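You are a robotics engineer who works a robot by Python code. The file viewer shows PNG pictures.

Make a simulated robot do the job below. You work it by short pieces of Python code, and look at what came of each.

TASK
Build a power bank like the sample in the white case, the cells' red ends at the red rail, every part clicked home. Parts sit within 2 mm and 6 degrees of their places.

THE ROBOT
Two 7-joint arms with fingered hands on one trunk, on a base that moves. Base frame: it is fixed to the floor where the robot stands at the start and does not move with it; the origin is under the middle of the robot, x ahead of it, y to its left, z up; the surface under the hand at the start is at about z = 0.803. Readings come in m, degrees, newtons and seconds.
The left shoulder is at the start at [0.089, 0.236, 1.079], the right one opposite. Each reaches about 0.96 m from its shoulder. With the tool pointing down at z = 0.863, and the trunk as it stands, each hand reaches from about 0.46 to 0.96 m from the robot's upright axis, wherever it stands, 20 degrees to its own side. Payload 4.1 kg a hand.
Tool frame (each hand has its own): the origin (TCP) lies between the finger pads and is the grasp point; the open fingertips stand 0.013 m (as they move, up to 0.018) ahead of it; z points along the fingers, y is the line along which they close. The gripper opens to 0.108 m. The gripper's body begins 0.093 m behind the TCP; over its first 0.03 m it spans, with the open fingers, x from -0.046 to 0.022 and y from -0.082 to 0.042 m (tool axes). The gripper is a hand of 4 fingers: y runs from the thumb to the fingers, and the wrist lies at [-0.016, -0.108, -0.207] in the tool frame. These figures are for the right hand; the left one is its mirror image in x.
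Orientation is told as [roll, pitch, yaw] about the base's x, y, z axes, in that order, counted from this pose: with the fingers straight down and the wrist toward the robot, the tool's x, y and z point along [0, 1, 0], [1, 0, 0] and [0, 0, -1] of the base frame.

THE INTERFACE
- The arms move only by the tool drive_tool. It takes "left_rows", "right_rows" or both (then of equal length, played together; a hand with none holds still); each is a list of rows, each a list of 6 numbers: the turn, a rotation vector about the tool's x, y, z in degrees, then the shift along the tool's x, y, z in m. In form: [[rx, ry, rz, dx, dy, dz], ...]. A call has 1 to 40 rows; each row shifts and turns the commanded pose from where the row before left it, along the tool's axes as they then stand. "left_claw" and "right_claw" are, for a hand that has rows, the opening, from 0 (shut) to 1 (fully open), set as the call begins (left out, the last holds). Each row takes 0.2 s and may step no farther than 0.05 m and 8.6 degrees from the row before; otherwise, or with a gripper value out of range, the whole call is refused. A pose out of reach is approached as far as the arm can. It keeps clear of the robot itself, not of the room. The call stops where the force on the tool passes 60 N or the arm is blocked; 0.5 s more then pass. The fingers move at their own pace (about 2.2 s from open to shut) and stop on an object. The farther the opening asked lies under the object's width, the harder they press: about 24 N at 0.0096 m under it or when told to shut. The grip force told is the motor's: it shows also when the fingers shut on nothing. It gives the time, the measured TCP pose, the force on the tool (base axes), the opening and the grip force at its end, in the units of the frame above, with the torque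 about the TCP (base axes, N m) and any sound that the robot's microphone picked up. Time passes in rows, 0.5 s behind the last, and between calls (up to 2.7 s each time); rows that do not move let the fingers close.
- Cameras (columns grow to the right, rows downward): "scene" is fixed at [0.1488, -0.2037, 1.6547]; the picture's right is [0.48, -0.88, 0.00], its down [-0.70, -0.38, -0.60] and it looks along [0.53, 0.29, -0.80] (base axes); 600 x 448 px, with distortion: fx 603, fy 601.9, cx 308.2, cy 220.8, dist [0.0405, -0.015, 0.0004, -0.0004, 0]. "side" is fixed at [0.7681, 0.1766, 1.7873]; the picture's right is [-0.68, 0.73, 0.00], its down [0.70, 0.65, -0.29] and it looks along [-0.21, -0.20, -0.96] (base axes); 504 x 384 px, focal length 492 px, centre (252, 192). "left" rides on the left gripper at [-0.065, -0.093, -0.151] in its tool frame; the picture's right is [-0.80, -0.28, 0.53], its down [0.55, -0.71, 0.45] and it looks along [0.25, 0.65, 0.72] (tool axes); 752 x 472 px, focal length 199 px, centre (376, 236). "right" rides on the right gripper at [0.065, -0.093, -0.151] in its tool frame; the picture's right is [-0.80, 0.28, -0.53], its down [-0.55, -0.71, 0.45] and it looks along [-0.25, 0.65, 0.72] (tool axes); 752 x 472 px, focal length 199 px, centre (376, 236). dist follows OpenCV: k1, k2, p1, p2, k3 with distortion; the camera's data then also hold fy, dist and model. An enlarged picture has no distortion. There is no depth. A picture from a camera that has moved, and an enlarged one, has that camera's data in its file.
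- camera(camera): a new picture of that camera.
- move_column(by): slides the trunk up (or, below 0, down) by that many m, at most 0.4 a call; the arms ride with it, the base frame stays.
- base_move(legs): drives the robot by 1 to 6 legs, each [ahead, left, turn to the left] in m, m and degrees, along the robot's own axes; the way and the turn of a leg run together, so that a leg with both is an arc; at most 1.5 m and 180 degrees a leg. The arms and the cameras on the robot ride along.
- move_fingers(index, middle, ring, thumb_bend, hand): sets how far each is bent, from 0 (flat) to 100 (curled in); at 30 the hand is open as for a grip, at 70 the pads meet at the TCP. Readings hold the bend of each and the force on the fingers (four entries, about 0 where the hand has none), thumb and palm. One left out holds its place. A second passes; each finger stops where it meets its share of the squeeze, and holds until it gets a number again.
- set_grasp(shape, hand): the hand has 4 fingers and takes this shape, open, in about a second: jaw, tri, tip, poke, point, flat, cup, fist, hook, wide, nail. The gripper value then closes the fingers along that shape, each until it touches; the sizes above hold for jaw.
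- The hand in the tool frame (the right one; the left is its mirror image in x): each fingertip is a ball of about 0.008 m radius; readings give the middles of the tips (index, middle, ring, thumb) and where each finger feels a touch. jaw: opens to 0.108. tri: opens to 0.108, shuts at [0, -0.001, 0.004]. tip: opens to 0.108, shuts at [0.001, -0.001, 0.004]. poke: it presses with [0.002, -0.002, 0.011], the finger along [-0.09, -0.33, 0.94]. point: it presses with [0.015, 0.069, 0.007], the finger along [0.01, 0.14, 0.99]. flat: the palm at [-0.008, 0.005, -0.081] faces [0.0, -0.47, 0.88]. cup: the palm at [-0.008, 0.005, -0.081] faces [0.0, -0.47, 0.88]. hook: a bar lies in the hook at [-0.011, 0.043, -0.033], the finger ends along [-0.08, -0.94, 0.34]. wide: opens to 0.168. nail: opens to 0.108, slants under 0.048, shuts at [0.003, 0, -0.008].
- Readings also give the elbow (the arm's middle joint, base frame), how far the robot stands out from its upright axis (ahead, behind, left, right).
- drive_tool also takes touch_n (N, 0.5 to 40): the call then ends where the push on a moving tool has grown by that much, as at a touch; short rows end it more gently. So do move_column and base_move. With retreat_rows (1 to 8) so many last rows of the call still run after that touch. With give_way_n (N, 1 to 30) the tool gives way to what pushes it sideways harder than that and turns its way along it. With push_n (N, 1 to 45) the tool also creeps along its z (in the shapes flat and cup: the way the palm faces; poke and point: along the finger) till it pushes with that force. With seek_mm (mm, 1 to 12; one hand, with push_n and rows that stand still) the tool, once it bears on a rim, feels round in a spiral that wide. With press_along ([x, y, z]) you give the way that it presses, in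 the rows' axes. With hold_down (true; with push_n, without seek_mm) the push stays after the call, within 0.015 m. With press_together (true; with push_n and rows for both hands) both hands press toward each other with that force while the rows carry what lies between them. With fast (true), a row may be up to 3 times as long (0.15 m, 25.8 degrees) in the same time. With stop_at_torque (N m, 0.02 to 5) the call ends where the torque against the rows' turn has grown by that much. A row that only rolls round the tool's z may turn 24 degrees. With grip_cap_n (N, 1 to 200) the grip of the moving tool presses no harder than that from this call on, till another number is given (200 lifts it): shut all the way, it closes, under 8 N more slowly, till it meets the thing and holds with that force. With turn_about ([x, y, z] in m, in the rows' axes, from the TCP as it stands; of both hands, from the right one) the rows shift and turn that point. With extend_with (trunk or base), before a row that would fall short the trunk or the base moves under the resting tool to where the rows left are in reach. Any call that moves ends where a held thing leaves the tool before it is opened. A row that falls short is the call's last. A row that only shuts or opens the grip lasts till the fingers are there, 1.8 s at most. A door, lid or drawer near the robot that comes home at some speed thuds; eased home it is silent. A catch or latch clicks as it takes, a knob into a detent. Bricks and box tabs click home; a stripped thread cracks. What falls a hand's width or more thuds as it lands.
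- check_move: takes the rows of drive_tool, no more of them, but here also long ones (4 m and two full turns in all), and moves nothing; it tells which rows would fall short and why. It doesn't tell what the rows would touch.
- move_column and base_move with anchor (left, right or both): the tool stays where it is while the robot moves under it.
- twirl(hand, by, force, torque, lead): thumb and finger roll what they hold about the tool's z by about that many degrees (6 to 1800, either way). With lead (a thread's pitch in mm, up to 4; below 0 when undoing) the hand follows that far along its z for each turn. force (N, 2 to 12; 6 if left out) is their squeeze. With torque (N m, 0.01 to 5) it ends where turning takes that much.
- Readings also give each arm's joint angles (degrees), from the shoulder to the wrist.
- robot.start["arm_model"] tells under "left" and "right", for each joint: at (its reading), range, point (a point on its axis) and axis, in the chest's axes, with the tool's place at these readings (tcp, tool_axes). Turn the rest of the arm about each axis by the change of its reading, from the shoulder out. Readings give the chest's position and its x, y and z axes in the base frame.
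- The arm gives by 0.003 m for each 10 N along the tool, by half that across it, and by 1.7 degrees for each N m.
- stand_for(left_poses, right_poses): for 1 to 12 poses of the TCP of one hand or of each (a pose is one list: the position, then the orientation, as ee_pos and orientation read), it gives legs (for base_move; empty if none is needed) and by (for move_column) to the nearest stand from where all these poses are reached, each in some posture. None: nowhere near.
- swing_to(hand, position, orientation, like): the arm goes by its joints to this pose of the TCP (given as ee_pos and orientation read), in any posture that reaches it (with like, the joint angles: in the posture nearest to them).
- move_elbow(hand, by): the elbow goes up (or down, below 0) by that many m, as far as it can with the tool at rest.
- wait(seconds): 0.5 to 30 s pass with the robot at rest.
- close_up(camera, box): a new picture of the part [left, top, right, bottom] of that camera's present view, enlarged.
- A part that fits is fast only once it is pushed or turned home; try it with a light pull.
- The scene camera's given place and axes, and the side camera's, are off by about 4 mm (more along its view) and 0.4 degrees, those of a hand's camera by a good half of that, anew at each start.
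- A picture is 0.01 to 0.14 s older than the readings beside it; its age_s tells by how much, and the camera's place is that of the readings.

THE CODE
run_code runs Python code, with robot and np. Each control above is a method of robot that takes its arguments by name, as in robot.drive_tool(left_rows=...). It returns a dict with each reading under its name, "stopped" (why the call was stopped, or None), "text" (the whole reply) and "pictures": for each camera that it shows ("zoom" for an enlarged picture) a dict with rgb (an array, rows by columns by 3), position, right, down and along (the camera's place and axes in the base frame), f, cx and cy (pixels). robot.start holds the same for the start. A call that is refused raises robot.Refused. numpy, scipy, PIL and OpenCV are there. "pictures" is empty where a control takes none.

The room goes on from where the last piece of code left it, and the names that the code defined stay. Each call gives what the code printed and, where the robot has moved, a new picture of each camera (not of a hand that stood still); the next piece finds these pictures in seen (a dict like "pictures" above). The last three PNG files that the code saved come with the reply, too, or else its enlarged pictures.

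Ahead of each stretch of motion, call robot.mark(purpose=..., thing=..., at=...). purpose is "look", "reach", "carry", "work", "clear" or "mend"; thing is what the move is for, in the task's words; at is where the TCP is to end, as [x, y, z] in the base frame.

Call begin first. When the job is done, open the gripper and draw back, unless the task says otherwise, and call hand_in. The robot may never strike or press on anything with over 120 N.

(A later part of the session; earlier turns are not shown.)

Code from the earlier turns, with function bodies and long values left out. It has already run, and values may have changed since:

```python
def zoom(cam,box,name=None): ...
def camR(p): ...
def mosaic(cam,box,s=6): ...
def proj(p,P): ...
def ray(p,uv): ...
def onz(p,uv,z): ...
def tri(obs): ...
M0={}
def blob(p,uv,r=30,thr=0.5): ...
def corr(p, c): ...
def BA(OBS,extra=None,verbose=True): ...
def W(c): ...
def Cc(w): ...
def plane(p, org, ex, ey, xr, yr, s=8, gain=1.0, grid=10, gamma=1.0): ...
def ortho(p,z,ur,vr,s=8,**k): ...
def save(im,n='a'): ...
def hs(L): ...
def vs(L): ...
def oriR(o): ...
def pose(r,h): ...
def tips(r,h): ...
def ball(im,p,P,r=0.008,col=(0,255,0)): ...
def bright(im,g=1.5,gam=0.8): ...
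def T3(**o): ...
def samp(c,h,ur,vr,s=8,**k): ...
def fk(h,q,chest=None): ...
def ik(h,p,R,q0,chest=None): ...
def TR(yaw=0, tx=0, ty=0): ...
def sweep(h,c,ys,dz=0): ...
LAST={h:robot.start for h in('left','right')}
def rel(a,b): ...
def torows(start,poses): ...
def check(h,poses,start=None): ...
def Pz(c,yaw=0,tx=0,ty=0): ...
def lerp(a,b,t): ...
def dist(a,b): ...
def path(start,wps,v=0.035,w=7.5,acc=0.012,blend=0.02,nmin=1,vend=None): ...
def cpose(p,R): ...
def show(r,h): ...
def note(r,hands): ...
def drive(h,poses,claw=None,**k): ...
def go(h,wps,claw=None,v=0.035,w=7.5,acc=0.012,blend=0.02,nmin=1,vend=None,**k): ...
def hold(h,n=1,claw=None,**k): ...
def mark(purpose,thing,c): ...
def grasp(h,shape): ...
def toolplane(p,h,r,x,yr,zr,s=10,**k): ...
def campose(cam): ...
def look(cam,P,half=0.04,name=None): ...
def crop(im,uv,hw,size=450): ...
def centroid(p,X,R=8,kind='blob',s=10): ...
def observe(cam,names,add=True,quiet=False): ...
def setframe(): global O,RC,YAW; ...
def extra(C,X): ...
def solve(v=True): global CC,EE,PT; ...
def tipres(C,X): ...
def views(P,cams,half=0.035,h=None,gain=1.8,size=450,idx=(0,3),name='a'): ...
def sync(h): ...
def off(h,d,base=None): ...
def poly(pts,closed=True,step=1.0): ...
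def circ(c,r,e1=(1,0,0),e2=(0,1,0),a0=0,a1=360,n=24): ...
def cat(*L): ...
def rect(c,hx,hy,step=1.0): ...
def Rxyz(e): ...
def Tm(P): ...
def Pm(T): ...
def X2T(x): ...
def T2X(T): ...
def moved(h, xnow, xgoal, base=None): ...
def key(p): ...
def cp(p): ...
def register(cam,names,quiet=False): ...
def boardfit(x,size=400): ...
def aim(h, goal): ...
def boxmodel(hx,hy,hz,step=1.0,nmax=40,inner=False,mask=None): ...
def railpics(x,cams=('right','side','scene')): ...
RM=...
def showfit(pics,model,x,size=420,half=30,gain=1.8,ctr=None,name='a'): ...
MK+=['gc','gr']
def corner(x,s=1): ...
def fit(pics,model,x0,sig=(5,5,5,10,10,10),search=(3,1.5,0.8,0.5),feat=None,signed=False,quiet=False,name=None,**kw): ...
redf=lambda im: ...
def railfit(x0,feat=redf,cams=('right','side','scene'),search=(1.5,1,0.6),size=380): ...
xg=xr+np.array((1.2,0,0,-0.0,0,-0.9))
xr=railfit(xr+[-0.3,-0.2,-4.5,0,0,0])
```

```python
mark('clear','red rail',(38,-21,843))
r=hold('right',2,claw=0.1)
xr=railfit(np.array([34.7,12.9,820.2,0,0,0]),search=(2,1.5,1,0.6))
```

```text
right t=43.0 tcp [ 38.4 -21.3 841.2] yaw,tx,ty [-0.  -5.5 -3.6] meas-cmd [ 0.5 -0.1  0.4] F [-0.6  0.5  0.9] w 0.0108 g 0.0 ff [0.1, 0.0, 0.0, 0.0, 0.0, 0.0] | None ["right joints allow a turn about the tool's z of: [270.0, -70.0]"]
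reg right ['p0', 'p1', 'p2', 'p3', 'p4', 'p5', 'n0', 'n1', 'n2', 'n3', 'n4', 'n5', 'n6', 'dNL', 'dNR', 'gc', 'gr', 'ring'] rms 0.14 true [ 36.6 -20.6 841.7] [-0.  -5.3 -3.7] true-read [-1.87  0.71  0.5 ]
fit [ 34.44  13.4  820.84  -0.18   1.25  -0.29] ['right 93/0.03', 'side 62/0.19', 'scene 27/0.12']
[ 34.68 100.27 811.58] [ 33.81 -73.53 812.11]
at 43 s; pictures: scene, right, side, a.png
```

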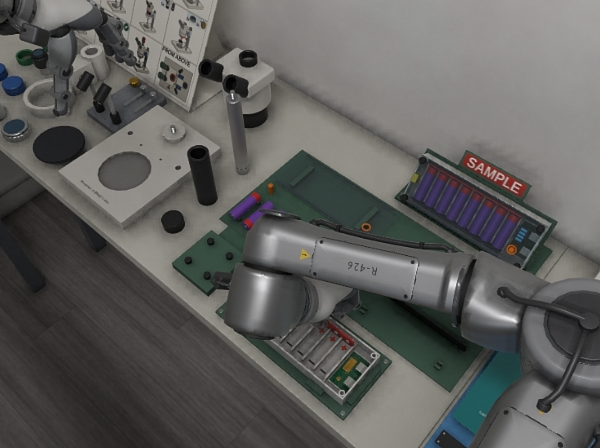

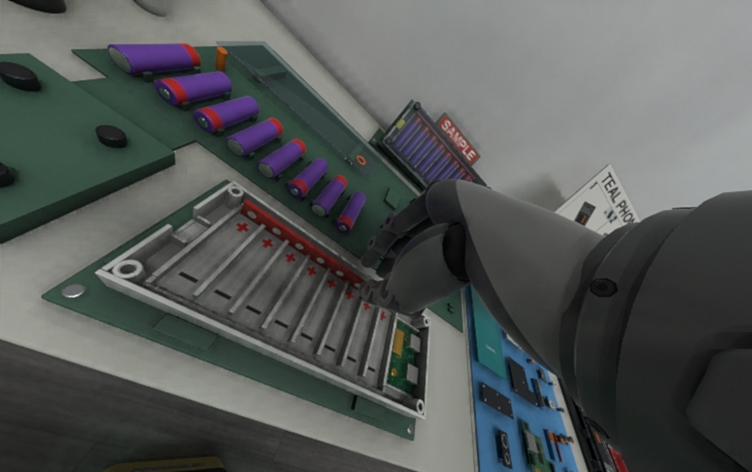

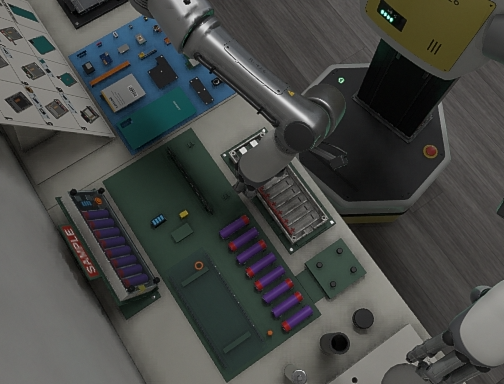

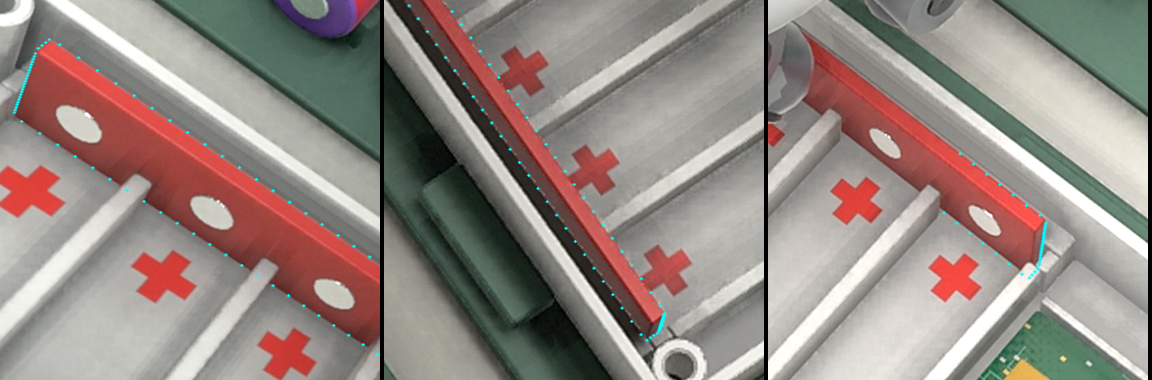

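```python
f=np.array(LAST['right']['right_fingertips'])*1000; print(f)
u0=33.8-f[:2,1].mean()+1.0
sync('right'); mark('work','red rail',(u0,13,839))
r=go('right',[off('right',(-2,3,9)),Pz((u0,13,851)),Pz((u0,13,845))],v=0.012,acc=0.005,blend=0.008)
r=go('right',[Pz((u0,13,835))],v=0.0012,acc=0.003,touch_n=8)
xr=railfit(np.array([34.7,12.9,818.6,0,0,0]),search=(2,1.5,1,0.6))
```

```text
[[ 10.4  13.5   4. ]
 [ -9.   12.9   4.1]
 [-27.4  -7.1 -61.2]
 [  0.5 -14.    3.2]]
right t=44.8 tcp [ 21.7  13.1 844. ] yaw,tx,ty [-0.3 -0.  -0.1] meas-cmd [ 0.1  0.1 -1. ] F [-0.3 -0.4  0.7] w 0.0108 g 0.2 ff [0.0, 0.0, 0.0, 0.0, 0.0, 0.0] | None ["right joints allow a turn about the tool's z of: [270.0, -70.0]"]
right t=47.2 tcp [ 22.   12.8 841.1] yaw,tx,ty [-0.3  0.1 -0.2] meas-cmd [ 0.4 -0.2  6.1] F [ 0.4 -0.   1.8] w 0.01 g 0.1 ff [2.4, 0.0, 0.1, 0.0, 0.0, 0.1] | stopped in row 9 (right hand): the force on the tool changed by as much as was asked; the commanded pose now lies on the row's line, as far along as the tool got ["right joints allow a turn about the tool's z of: [270.0, -70.0]", 'heard: snap', "stopped in row 9 (right hand): the force on the tool changed by as much as was asked; the commanded pose now lies on the row's line, as far along as the tool got"]
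reg right ['p0', 'p1', 'p2', 'p3', 'n0', 'n1', 'n2', 'n3', 'n4', 'n5', 'dNL', 'dNR', 'gc', 'gr', 'ring'] rms 0.19 true [ 21.9  12.4 841.6] [-0.4  0.3 -0.2] true-read [-0.05 -0.37  0.48]
fit [ 34.19  13.1  819.85  -0.22   0.98  -0.22] ['right 83/0.02', 'side 73/0.15', 'scene 31/0.06']
[ 34.36  99.96 810.52] [ 33.71 -73.84 811.19]
at 47 s; pictures: scene, right, side, a.png
```

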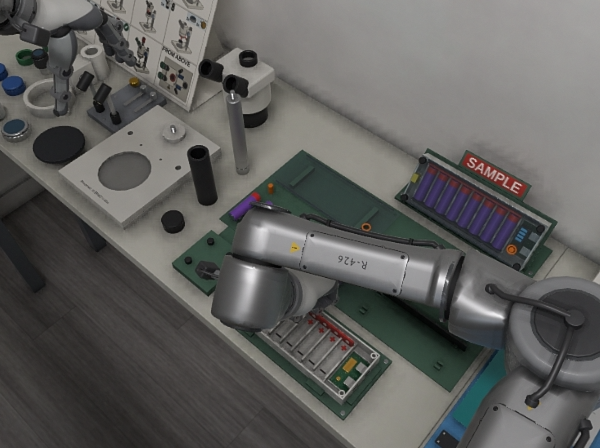

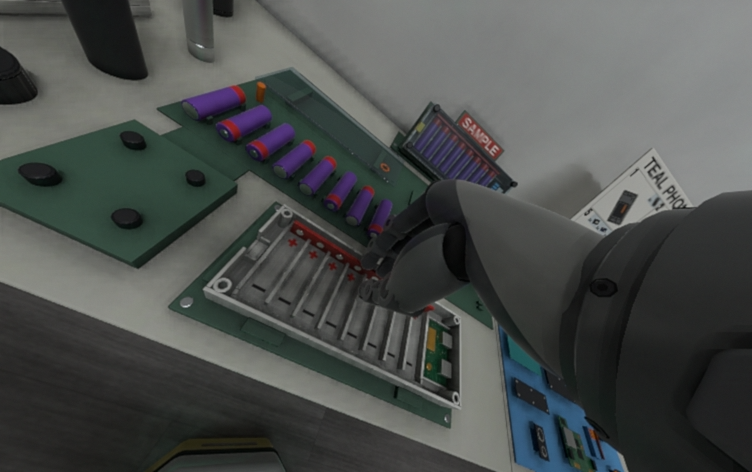

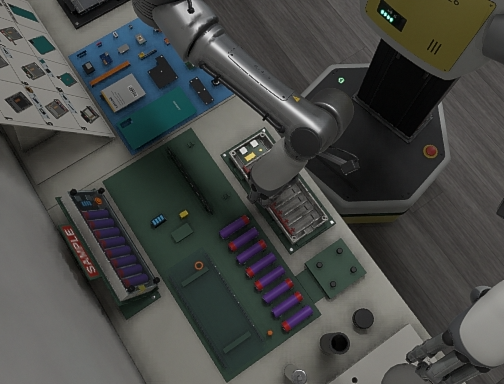

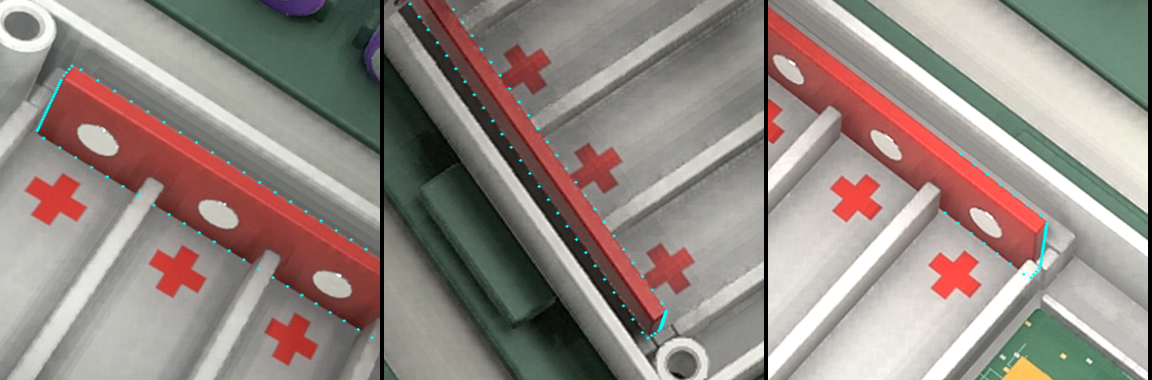

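```python
mark('reach','black rail',(145,-150,823))
r=go('right',[off('right',(0,0,26)),Pz((145,-150,866),0,0,-3),Pz((145,-150,836),0,0,-3),Pz((145,-150,822.5),0,0,-3)],claw=0.17,v=0.03,acc=0.008,blend=[0.02,0.03,0.002],vend=0.003)
register('right',MK+['ring'])
V=views(W((143,-150,822)),['right','side'],0.035,'right',size=380,idx=(0,1,3))
```

```text
right t=50.7 tcp [ 145.3 -150.1  821. ] yaw,tx,ty [ 0.1 -0.1 -2.8] meas-cmd [ 0.3 -0.1 -1.5] F [ 0.1 -0.1  0.1] w 0.018 g 0.1 ff [0.0, 0.1, 0.1, 0.1, 0.0, 0.0] | None ["right joints allow a turn about the tool's z of: [290.0, -50.0]"]
reg right ['p6', 'p7', 'dFR', 'ring'] rms 0.10 true [ 145.2 -149.3  821.5] [ 0.   0.1 -3.1] true-read [-0.15  0.82  0.5 ]
at 51 s; pictures: scene, right, side, a.png
```

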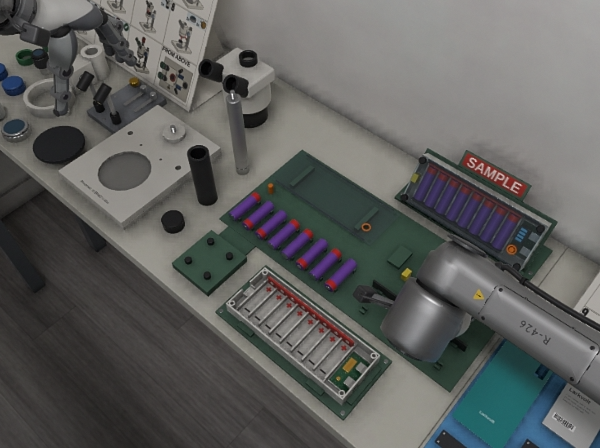

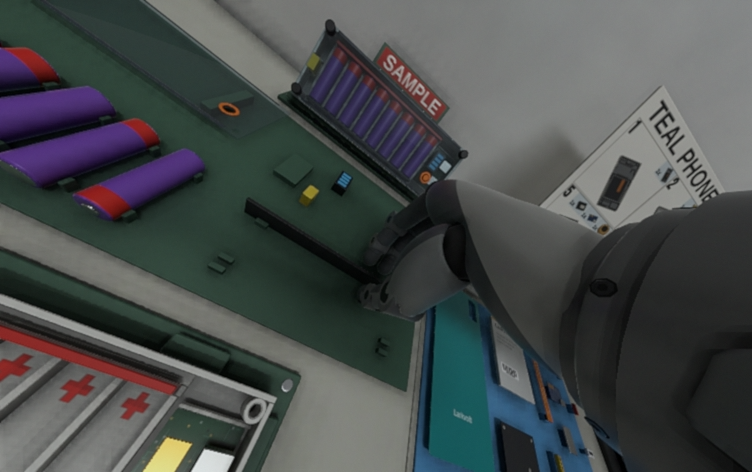

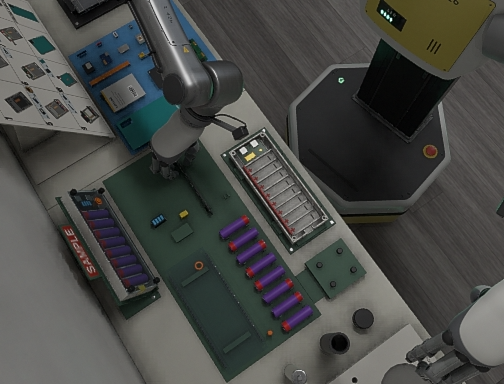

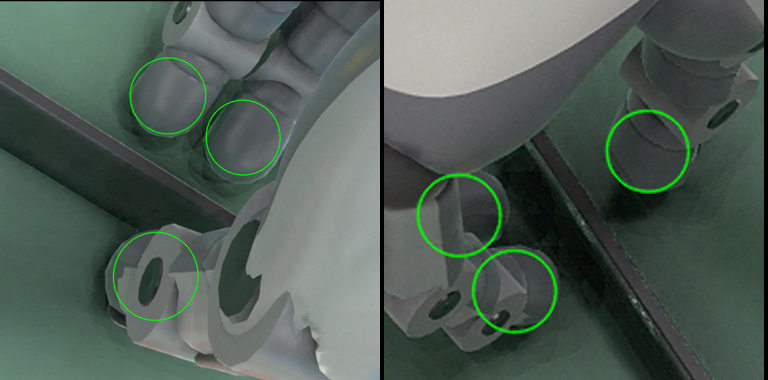

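```python
r=hold('right',3,claw=0,grip_cap_n=10); print(r['right_fingertips'])
mark('carry','black rail',(-30.5,-21,843))
goal=Pz((-30.5,-21.5,855),0,-5.5,-3.3)
r=go('right',[off('right',(0,0,48)),Pz((-30.5,-21.5,878),0,-5.5,-3.3),goal],v=0.028,acc=0.007,blend=[0.024,0.02],vend=0.004)
darkf=lambda im:-np.clip(np.sqrt(im.mean(2))*16,95,150)
xr=railfit(np.array([-34.2,12.5,842,-6.3,0,0]),feat=darkf,search=(4,3,2,1,0.6))
```

```text
right t=52.6 tcp [ 145.2 -150.   821.3] yaw,tx,ty [ 0.1 -0.1 -2.8] meas-cmd [ 0.2 -0.  -1.2] F [-0.5  0.1  0. ] w 0.0 g 10.2 ff [4.6, 3.7, 0.1, 0.0, 8.8, 0.0] | None ["right joints allow a turn about the tool's z of: [290.0, -50.0]"]
[[0.0089, 0.0072, 0.0049], [-0.0093, 0.0084, 0.0044], [-0.0277, -0.0069, -0.0674], [0.0012, -0.0069, 0.0028]]
right t=56.1 tcp [-30.9 -21.6 853.3] yaw,tx,ty [ 0.2 -5.6 -3.3] meas-cmd [-0.4 -0.1 -1.7] F [ 0.1  0.  -0.3] w 0.0 g 10.0 ff [4.8, 3.4, 0.0, 0.1, 8.1, 0.0] | None ["right joints allow a turn about the tool's z of: [260.0, -80.0]"]
reg right ['p0', 'p1', 'p2', 'p3', 'p4', 'p5', 'n0', 'n1', 'n2', 'n3', 'n4', 'n5', 'dNL', 'dNR', 'ring'] rms 0.13 true [-32.3 -20.5 853.8] [ 0.1 -5.3 -3.4] true-read [-1.35  1.06  0.49]
fit [-32.99  11.74 844.94  -6.08   1.55  -1.12] ['right 82/0.03', 'side 18/0.35', 'scene 22/0.05']
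[-31.81  97.19 826.8 ] [-34.69 -75.61 845.19]
at 56 s; pictures: scene, right, side, a.png
```

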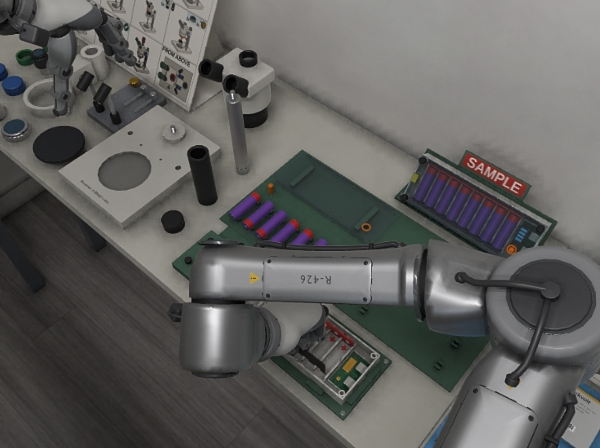

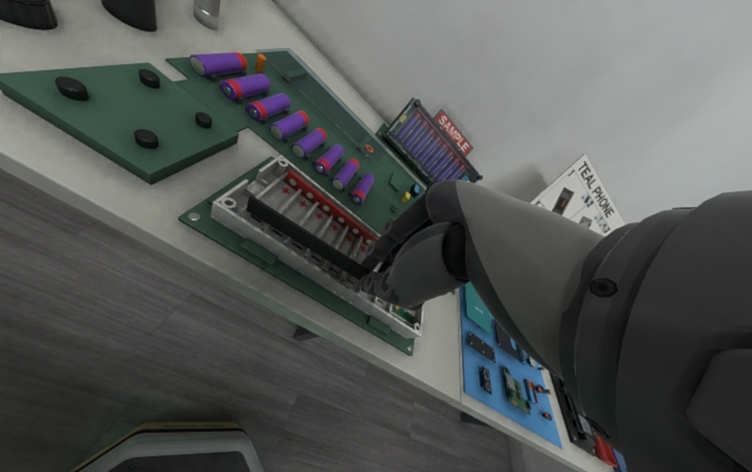

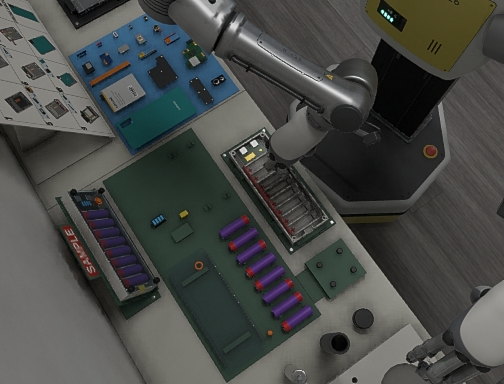

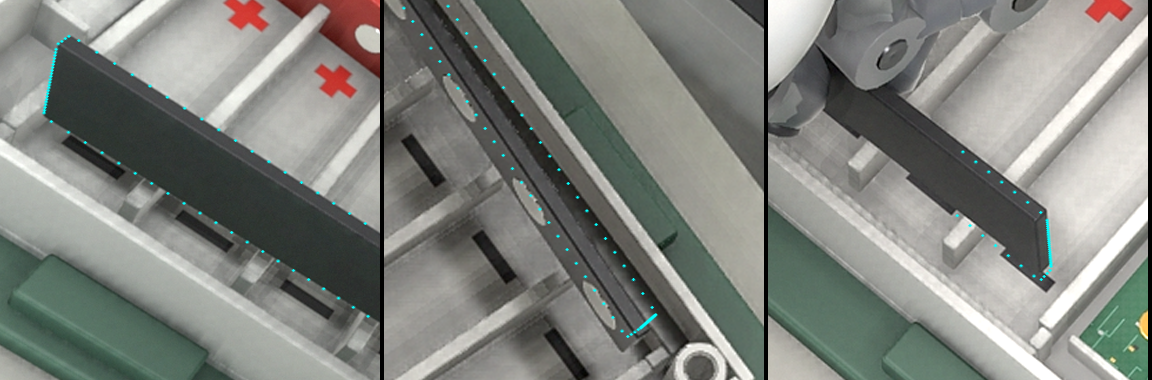

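```python
pp=railfit.pp
def discs(side): return cat(*[circ((side*1.6,(i-3.5)*22.1+0.7,0),3.5,(0,1,0),(0,0,1),n=16) for i in range(4,8)])
RMB=lambda q,x: cat(RM(q,x),discs(1)) if q['cam']=='side' else RM(q,x)
xr=fit(pp,RMB,(-31.2,13.3,841.3,-6.1,1,-1.0),search=(1.5,1,0.8,0.6)); print(corner(xr),corner(xr,-1))
showfit(pp,RMB,xr,450,30)
```

```text
fit [-31.41  12.6  842.6   -6.44   1.72  -1.43] ['right 94/0.03', 'side 68/0.35', 'scene 27/0.09']
[-29.85  97.93 823.91] [-33.57 -74.73 843.41]
at 56 s; pictures: a.png
```

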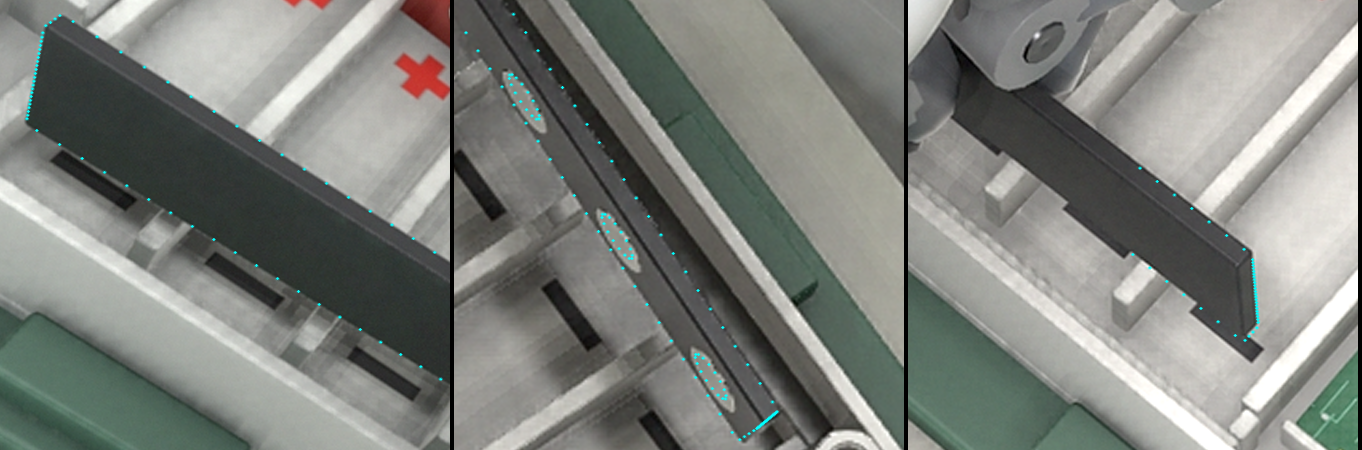

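```python
def discs(side): return cat(*[circ((side*1.7,(i-3.5)*22.1+0.7,0),4.7,(0,1,0),(0,0,1),n=16) for i in range(4,8)])
xr=fit(pp,RMB,xr,search=(1,0.8,0.6)); print(corner(xr),corner(xr,-1))
xg=np.array((-34.5,13.7,835.9,-6.4,0.3,0.0))
r=go('right',[moved('right',xr,xg+[0,0,4,0,0,0]),moved('right',xr,xg)],v=0.003,acc=0.003,blend=0.002)
def blackfit(x0,search=(1.5,1,0.8,0.6)):
    register('right',MK+['ring']); R=Rxyz(x0[3:])
    pp=[look(c,W(x0[:3]+R@[0,-70 if c=='scene' else 62,0]),0.03 if c=='scene' else 0.045) for c in ('right','side','scene')]
    x=fit(pp,RMB,x0,search=search,sig=(2,2,2,2,1,2)); print(corner(x),corner(x,-1)); showfit(pp,RMB,x,380,32); blackfit.pp=pp; return x
xr=blackfit(xg)
```

```text
fit [-31.36  12.65 842.52  -6.41   1.75  -1.41] ['right 94/0.03', 'side 93/0.24', 'scene 28/0.10']
[-29.84  97.99 823.88] [-33.48 -74.68 843.28]
right t=57.4 tcp [-32.8 -20.2 846.8] yaw,tx,ty [ 1.7 -5.6 -5. ] meas-cmd [ 0.4  0.2 -1.6] F [-0.2  1.2  0.2] w 0.0002 g 10.1 ff [4.7, 3.5, 0.1, 0.0, 8.1, 0.1] | None ["right joints allow a turn about the tool's z of: [260.0, -80.0]"]
reg right ['p0', 'p1', 'p2', 'p3', 'p4', 'dNL', 'ring'] rms 0.11 true [-35.3 -19.1 847.4] [ 1.7 -5.4 -4.9] true-read [-2.58  1.1   0.51]
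fit [-33.97  14.36 835.31  -6.31  -0.38   0.13] ['right 84/0.03', 'side 113/0.19', 'scene 39/0.08']
[-34.04  99.74 816.81] [-33.77 -73.   835.92]
at 57 s; pictures: scene, right, side, a.png
```

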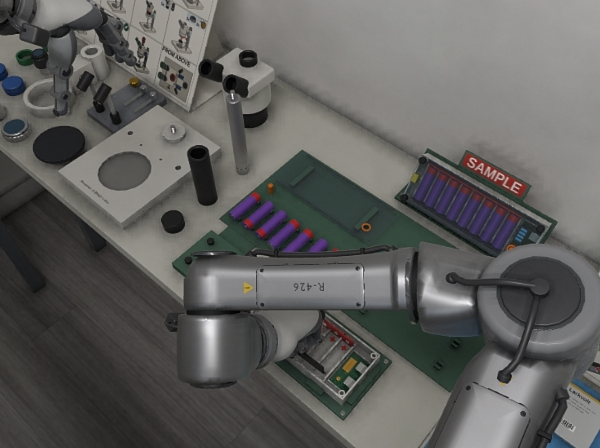

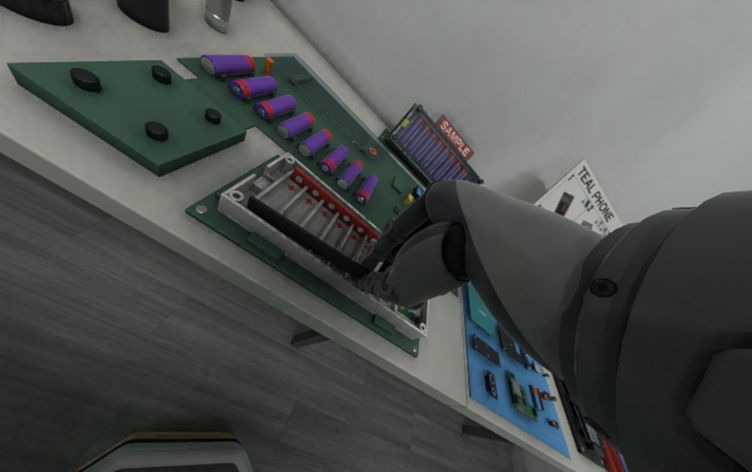

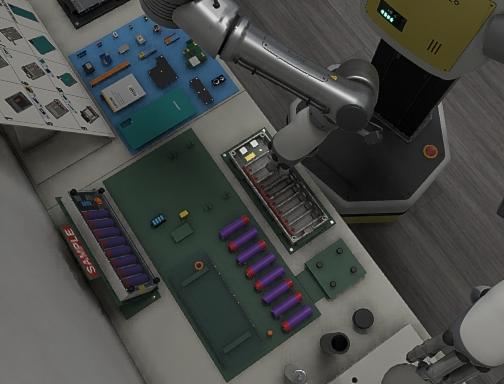

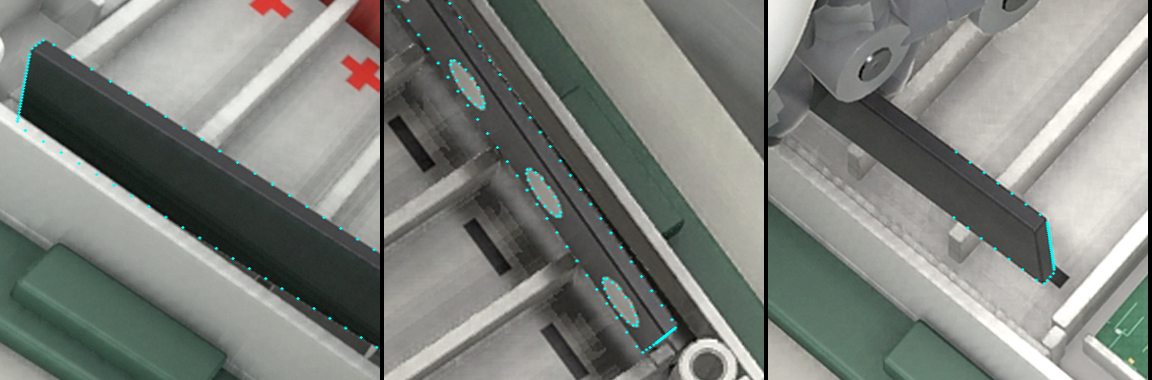

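```python
r=go('right',[off('right',(-1.1,-0.1,0)),off('right',(-1.0,-0.3,-4.8))],v=0.0015,acc=0.003,blend=0.0004)
xr=blackfit(xr+[-0.8,-0.2,-4.6,0,0,0])
```

```text
right t=58.7 tcp [-34.2 -20.  841.3] yaw,tx,ty [ 1.7 -5.6 -5. ] meas-cmd [-0.1  0.7 -2.3] F [-0.5 -0.1 -0.3] w 0.0011 g 9.7 ff [4.5, 3.1, 0.1, 0.0, 7.5, 0.0] | None ["right joints allow a turn about the tool's z of: [260.0, -80.0]"]
reg right ['p0', 'p1', 'p2', 'p3', 'p4', 'dNL', 'dNR', 'ring'] rms 0.19 true [-35.1 -19.9 841.5] [ 1.7 -5.3 -5.1] true-read [-0.86  0.17  0.2 ]
fit [-35.07  14.2  830.82  -5.98  -0.3    0.23] ['right 48/0.07', 'side 107/0.21', 'scene 35/0.13']
[-35.32  99.69 812.82] [-34.72 -73.16 830.93]
at 59 s; pictures: scene, right, side, a.png
```

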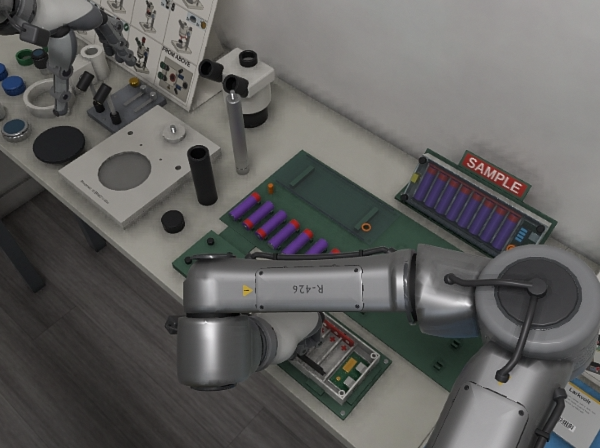

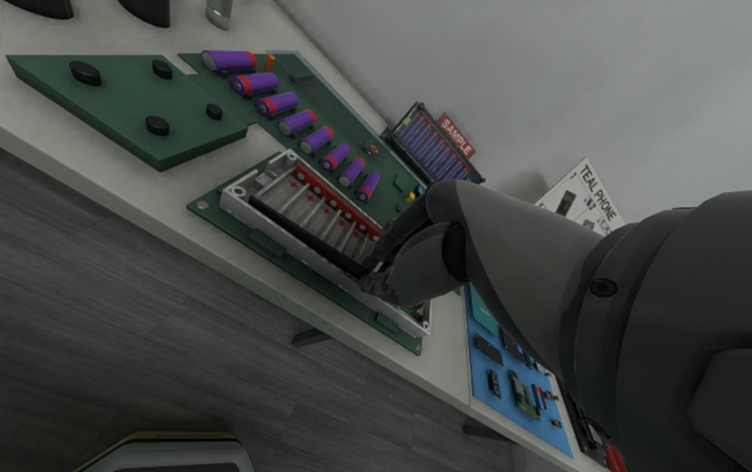

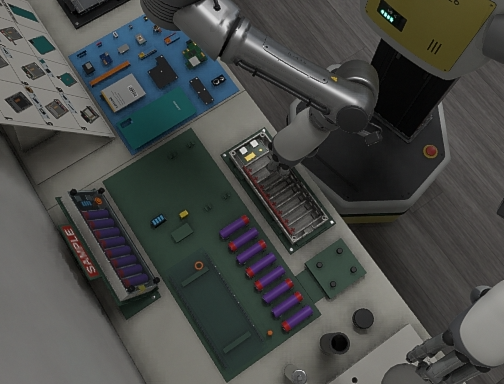

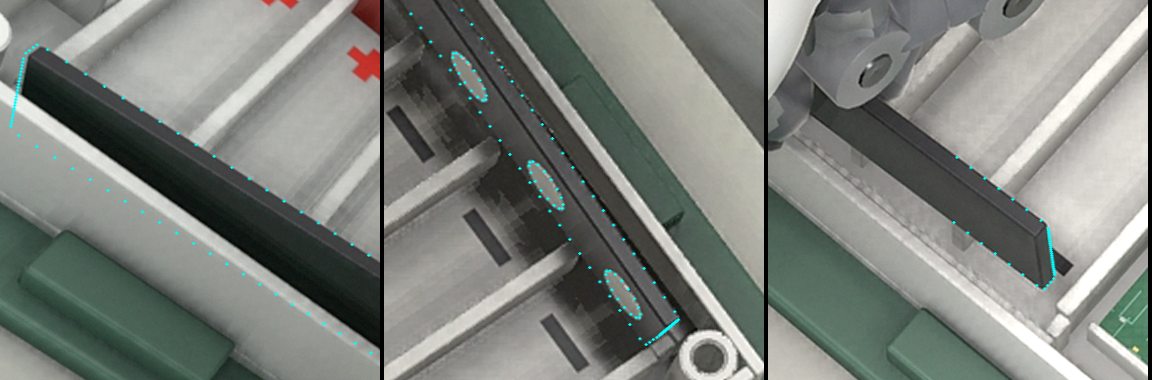

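```python
mark('clear','black rail',(-34,-20,842))
r=hold('right',2,claw=0.1)
xr=blackfit(np.array([-34.7,13.2,820.8,0,0,0]),search=(1.2,1,0.6)); print(r['right_fingertips'])
```

```text
right t=60.4 tcp [-34.2 -20.1 841.4] yaw,tx,ty [ 1.7 -5.6 -5. ] meas-cmd [-0.1  0.6 -2.2] F [0.3 0.2 0. ] w 0.0113 g 0.0 ff [0.0, 0.0, 0.0, 0.0, 0.1, 0.1] | None ["right joints allow a turn about the tool's z of: [260.0, -80.0]"]
reg right ['p0', 'p1', 'p2', 'p3', 'p4', 'dNL', 'dNR', 'ring'] rms 0.18 true [-35.2 -20.  841.7] [ 1.7 -5.3 -5.1] true-read [-1.    0.18  0.25]
fit [-34.97  13.09 819.69   0.26  -0.27   0.26] ['right 51/0.04', 'side 97/0.21', 'scene 24/0.08']
[-35.33 100.03 811.1 ] [-34.52 -73.77 810.29]
[[0.0086, 0.0132, 0.0038], [-0.0093, 0.0128, 0.0044], [-0.0269, -0.0076, -0.0601], [-0.0009, -0.0135, 0.0033]]
at 60 s; pictures: scene, right, side, a.png
```

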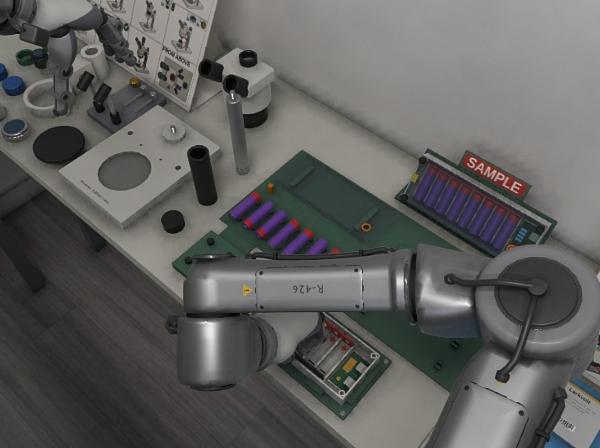

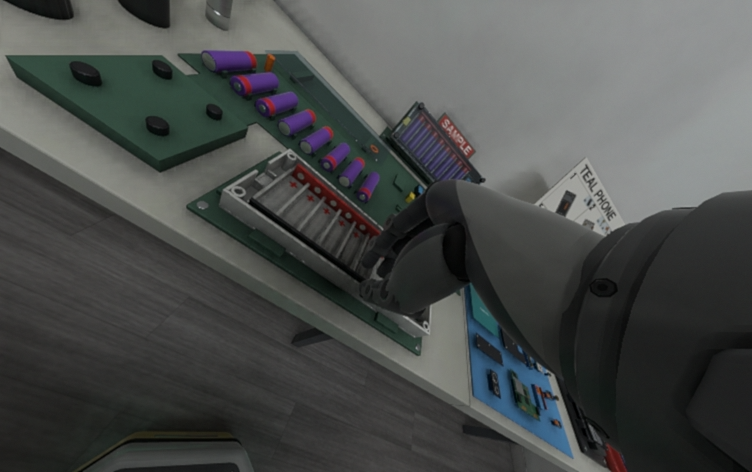

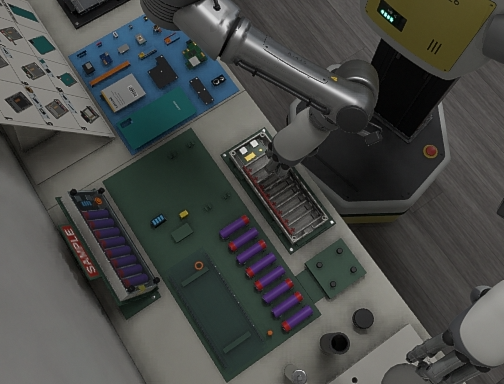

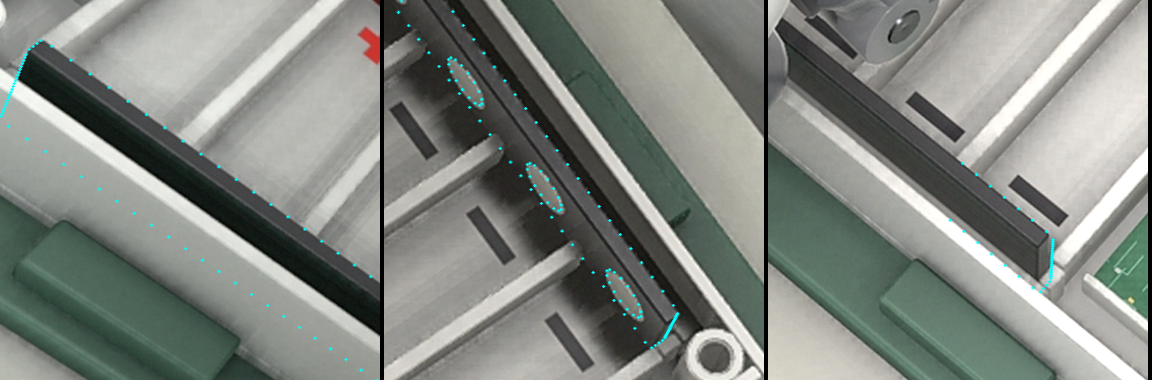

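```python
sync('right'); mark('work','black rail',(-19.5,13,839))
r=go('right',[off('right',(2,3,8)),Pz((-19.5,13.5,850),0,0,-4),Pz((-19.5,13.5,844),0,0,-4)],v=0.012,acc=0.005,blend=0.008)
r=go('right',[Pz((-19.5,13.5,833),0,0,-4)],v=0.0012,acc=0.003,touch_n=8)
xr=blackfit(np.array([-34.7,13.0,819.0,0,0,0]),search=(1.2,1,0.6)); print(r['right_fingertips'])
```

```text
right t=62.1 tcp [-17.8  12.1 843.8] yaw,tx,ty [-0.  -0.  -3.9] meas-cmd [ 1.7 -1.4 -0.2] F [0.6 0.4 0.9] w 0.0114 g 0.1 ff [0.0, 0.0, 0.1, 0.0, 0.1, 0.0] | None ["right joints allow a turn about the tool's z of: [260.0, -80.0]"]
right t=64.1 tcp [-20.2  13.7 840.6] yaw,tx,ty [-0.  -0.  -3.9] meas-cmd [-0.7  0.2  7.6] F [-0.4 -0.4 -0.4] w 0.0121 g 0.0 ff [0.0, 0.1, 0.0, 0.1, 0.0, 0.1] | stopped in row 8 (right hand): the force on the tool changed by as much as was asked; the commanded pose now lies on the row's line, as far along as the tool got ["right joints allow a turn about the tool's z of: [260.0, -80.0]", 'heard: snap', "stopped in row 8 (right hand): the force on the tool changed by as much as was asked; the commanded pose now lies on the row's line, as far along as the tool got"]
reg right ['p0', 'p1', 'p2', 'p3', 'dNL', 'dNR', 'gc', 'ring'] rms 0.19 true [-20.6  13.5 841. ] [ 0.   0.2 -3.9] true-read [-0.33 -0.21  0.36]
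fit [-34.77  12.99 818.56   0.23  -1.08   0.24] ['right 33/0.07', 'side 96/0.17', 'scene 23/0.09']
[-34.98  99.93 809.92] [-34.23 -73.87 809.21]
[[0.0086, 0.0132, 0.0038], [-0.0093, 0.0128, 0.0044], [-0.0269, -0.0076, -0.0601], [-0.0005, -0.0159, 0.0035]]
at 64 s; pictures: scene, right, side, a.png
```

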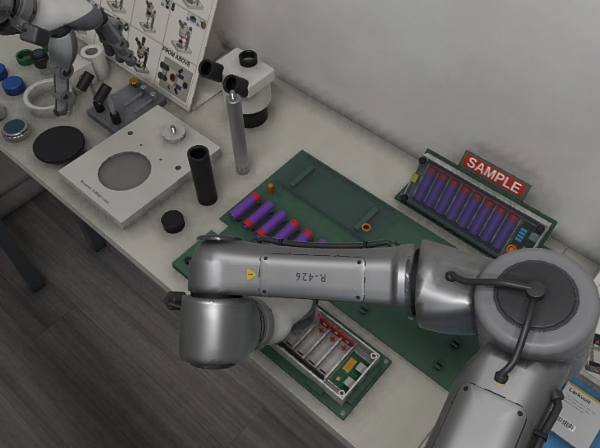

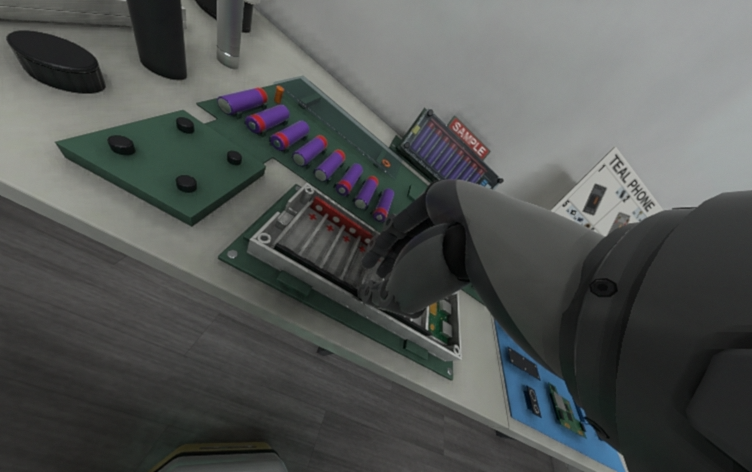

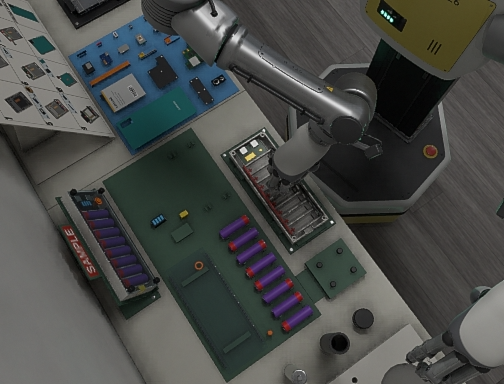

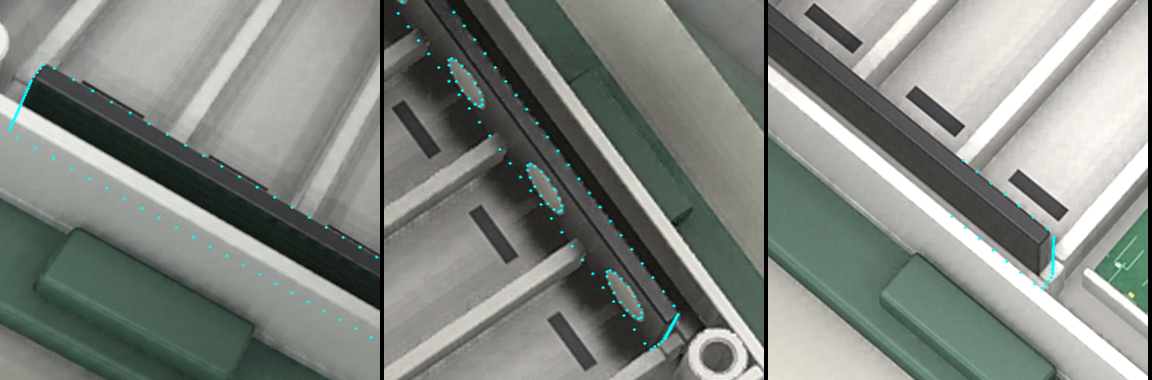

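```python
BARS=cat(*[rect((x,0,0),2.05,5.0,0.7) for x in(-9,-3,3,9)])
xd=fit([M0['side'],M0['scene'],M0['right'],M0['left']],BARS,(241.6,-77.7,816.1,0,0,2.2),sig=(3,3,3,.05,.05,3),search=(1,0.6,0.5))
YM=boxmodel(8,4.8,7,0.7); yelf=lambda im:np.clip((im[...,0]-im[...,2])/(im.sum(2)+15)*200,5,45)*2
xy=fit([M0['side'],M0['scene'],M0['right'],M0['left']],YM,(191.6,-58.8,810.5,0,0,0),sig=(3,3,3,.05,.05,3),search=(1.5,1,0.6,0.5),feat=yelf,signed=True)
mark('clear','black rail',(80,-30,880))
r=go('right',[off('right',(0,0,28)),Pz((80,-30,880),1)],v=0.03,acc=0.01,blend=0.025)
mark('reach','display',(xd[0]+1,xd[1],816.5))
r=grasp('right','tip')
r=go('right',[Pz((xd[0]-8,xd[1],876),2),Pz((xd[0]+1,xd[1],836),2)],claw=0.35,v=0.025,acc=0.007,blend=0.035,vend=0.005)
print(r['right_fingertips'])
register('right',MK+['ring'])
V=views(W((xd[0],xd[1],824)),['right','side','scene'],0.04,'right',size=420)
```

```text
fit [241.23 -77.7  816.29  -2.13  -0.02   2.27] ['side 120/0.02', 'scene 120/0.05', 'right 120/0.12', 'left 90/0.22']
fit [191.73 -59.01 810.57   0.02  -1.69  -1.45] ['side 75/0.13', 'scene 68/0.13', 'right 74/0.14', 'left 55/0.26']
right t=66.2 tcp [ 80.  -29.5 879.8] yaw,tx,ty [1.1 0.1 0.1] meas-cmd [-0.   0.5 -0.2] F [-0.1  0.2  0.1] w 0.0117 g 0.0 ff [0.0, 0.0, 0.0, 0.0, 0.0, 0.0] | None ["right joints allow a turn about the tool's z of: [300.0, -60.0]"]
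right t=67.1 tcp [ 79.7 -29.4 879.8] yaw,tx,ty [1.1 0.1 0. ] meas-cmd [-0.3  0.6 -0.2] F [ 0.3 -0.4  0.5] w 0.1032 g 0.0 ff [0.0, 0.1, 0.0, 0.0, 0.0, 0.0] | None []
right t=69.9 tcp [243.2 -76.6 835.3] yaw,tx,ty [ 2.1 -0.   0.2] meas-cmd [ 1.   1.1 -0.7] F [ 0.3 -0.   0.7] w 0.0381 g 0.0 ff [0.1, 0.0, 0.1, 0.0, 0.1, 0.1] | None ["right joints allow a turn about the tool's z of: [110.0, -40.0]"]
[[0.0001, 0.0262, 0.004], [-0.0107, -0.0045, -0.0508], [-0.0269, -0.0076, -0.0601], [-0.0023, -0.0272, 0.0023]]
reg right ['ring'] rms 0.00 true [242.6 -76.  835.1] [2.1 0.  0.2] true-read [-0.61  0.63 -0.2 ]
at 70 s; pictures: scene, right, side, a.png
```

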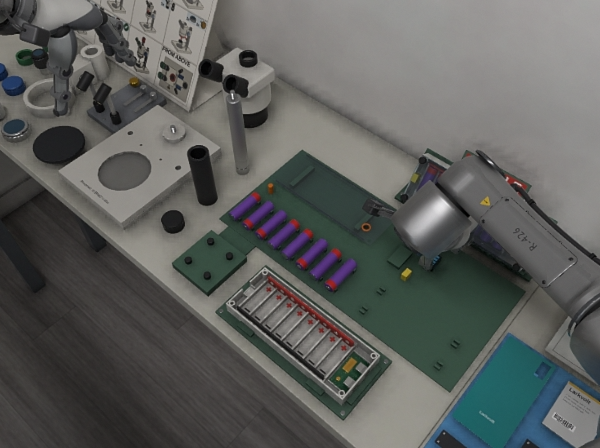

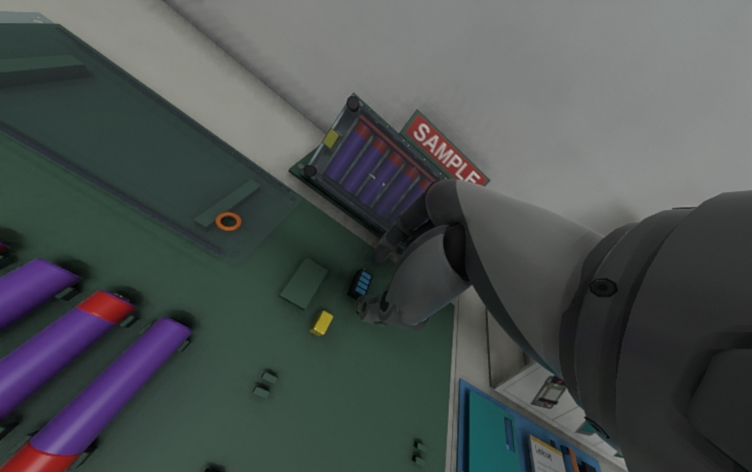

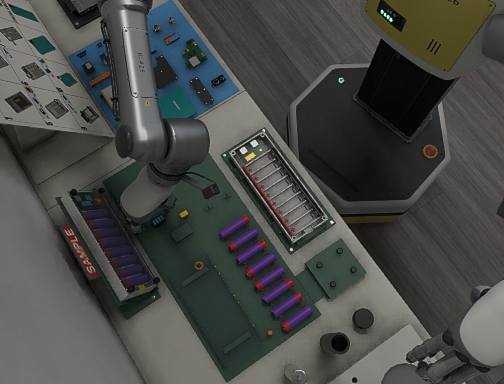

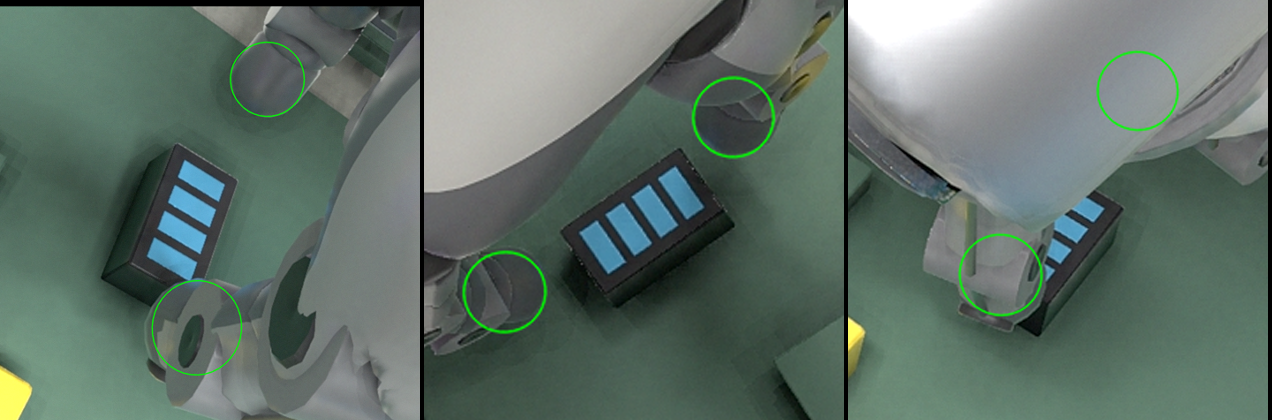

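```python
r=go('right',[aim('right',Pz((241.8,-76.6,816.4),2.2,0,-1.8))],v=0.004,acc=0.004,touch_n=2.5)
r=hold('right',3,claw=0,grip_cap_n=8); print(r['right_fingertips'])
def dispfit(x0,cams=('right','side','scene'),search=(3,2,1,0.6),sig=(3,3,3,4,4,3),size=340,names=None):
    register('right',names or MK+['ring']); pp=[look(c,W(x0[:3]),0.02) for c in cams]
    bluef=lambda im:np.clip((im[...,2]-im[...,0])/(im.sum(2)+15)*200,8,45)*2
    x=fit(pp,BARS,x0,search=search,sig=sig,feat=bluef); showfit(pp,BARS,x,size,24,ctr=[x[:3]]*len(pp)); return x
xd1=dispfit(xd*[1,1,1,0,0,1],search=(1.5,1,0.6))
```

```text
right t=71.5 tcp [242.3 -80.  817.8] yaw,tx,ty [ 2.1  0.2 -1.6] meas-cmd [ 0.9 -1.6  0.6] F [-0.3  0.2 -0.2] w 0.0381 g 0.1 ff [0.1, 0.0, 0.0, 0.0, 0.0, 0.0] | None ["right joints allow a turn about the tool's z of: [120.0, -40.0]"]
right t=73.0 tcp [242.5 -79.9 818.1] yaw,tx,ty [ 2.1  0.2 -1.6] meas-cmd [ 1.1 -1.6  0.9] F [-0.2 -0.   0.8] w 0.025 g 8.2 ff [7.3, 0.1, 0.0, 0.1, 7.3, 0.1] | None ["right joints allow a turn about the tool's z of: [120.0, -40.0]"]
[[0.0011, 0.0174, 0.0037], [-0.0091, -0.0041, -0.0574], [-0.0273, -0.0071, -0.0654], [-0.0014, -0.0208, 0.003]]
reg right ['ring'] rms 0.01 true [241.9 -78.3 818.1] [ 2.1  0.2 -1.6] true-read [-0.62  1.6  -0.03]
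fit [240.14 -76.99 816.5   -1.19   4.96   2.1 ] ['right 36/0.28', 'side 47/0.10', 'scene 0/9.00']
at 73 s; pictures: scene, right, side, a.png
```

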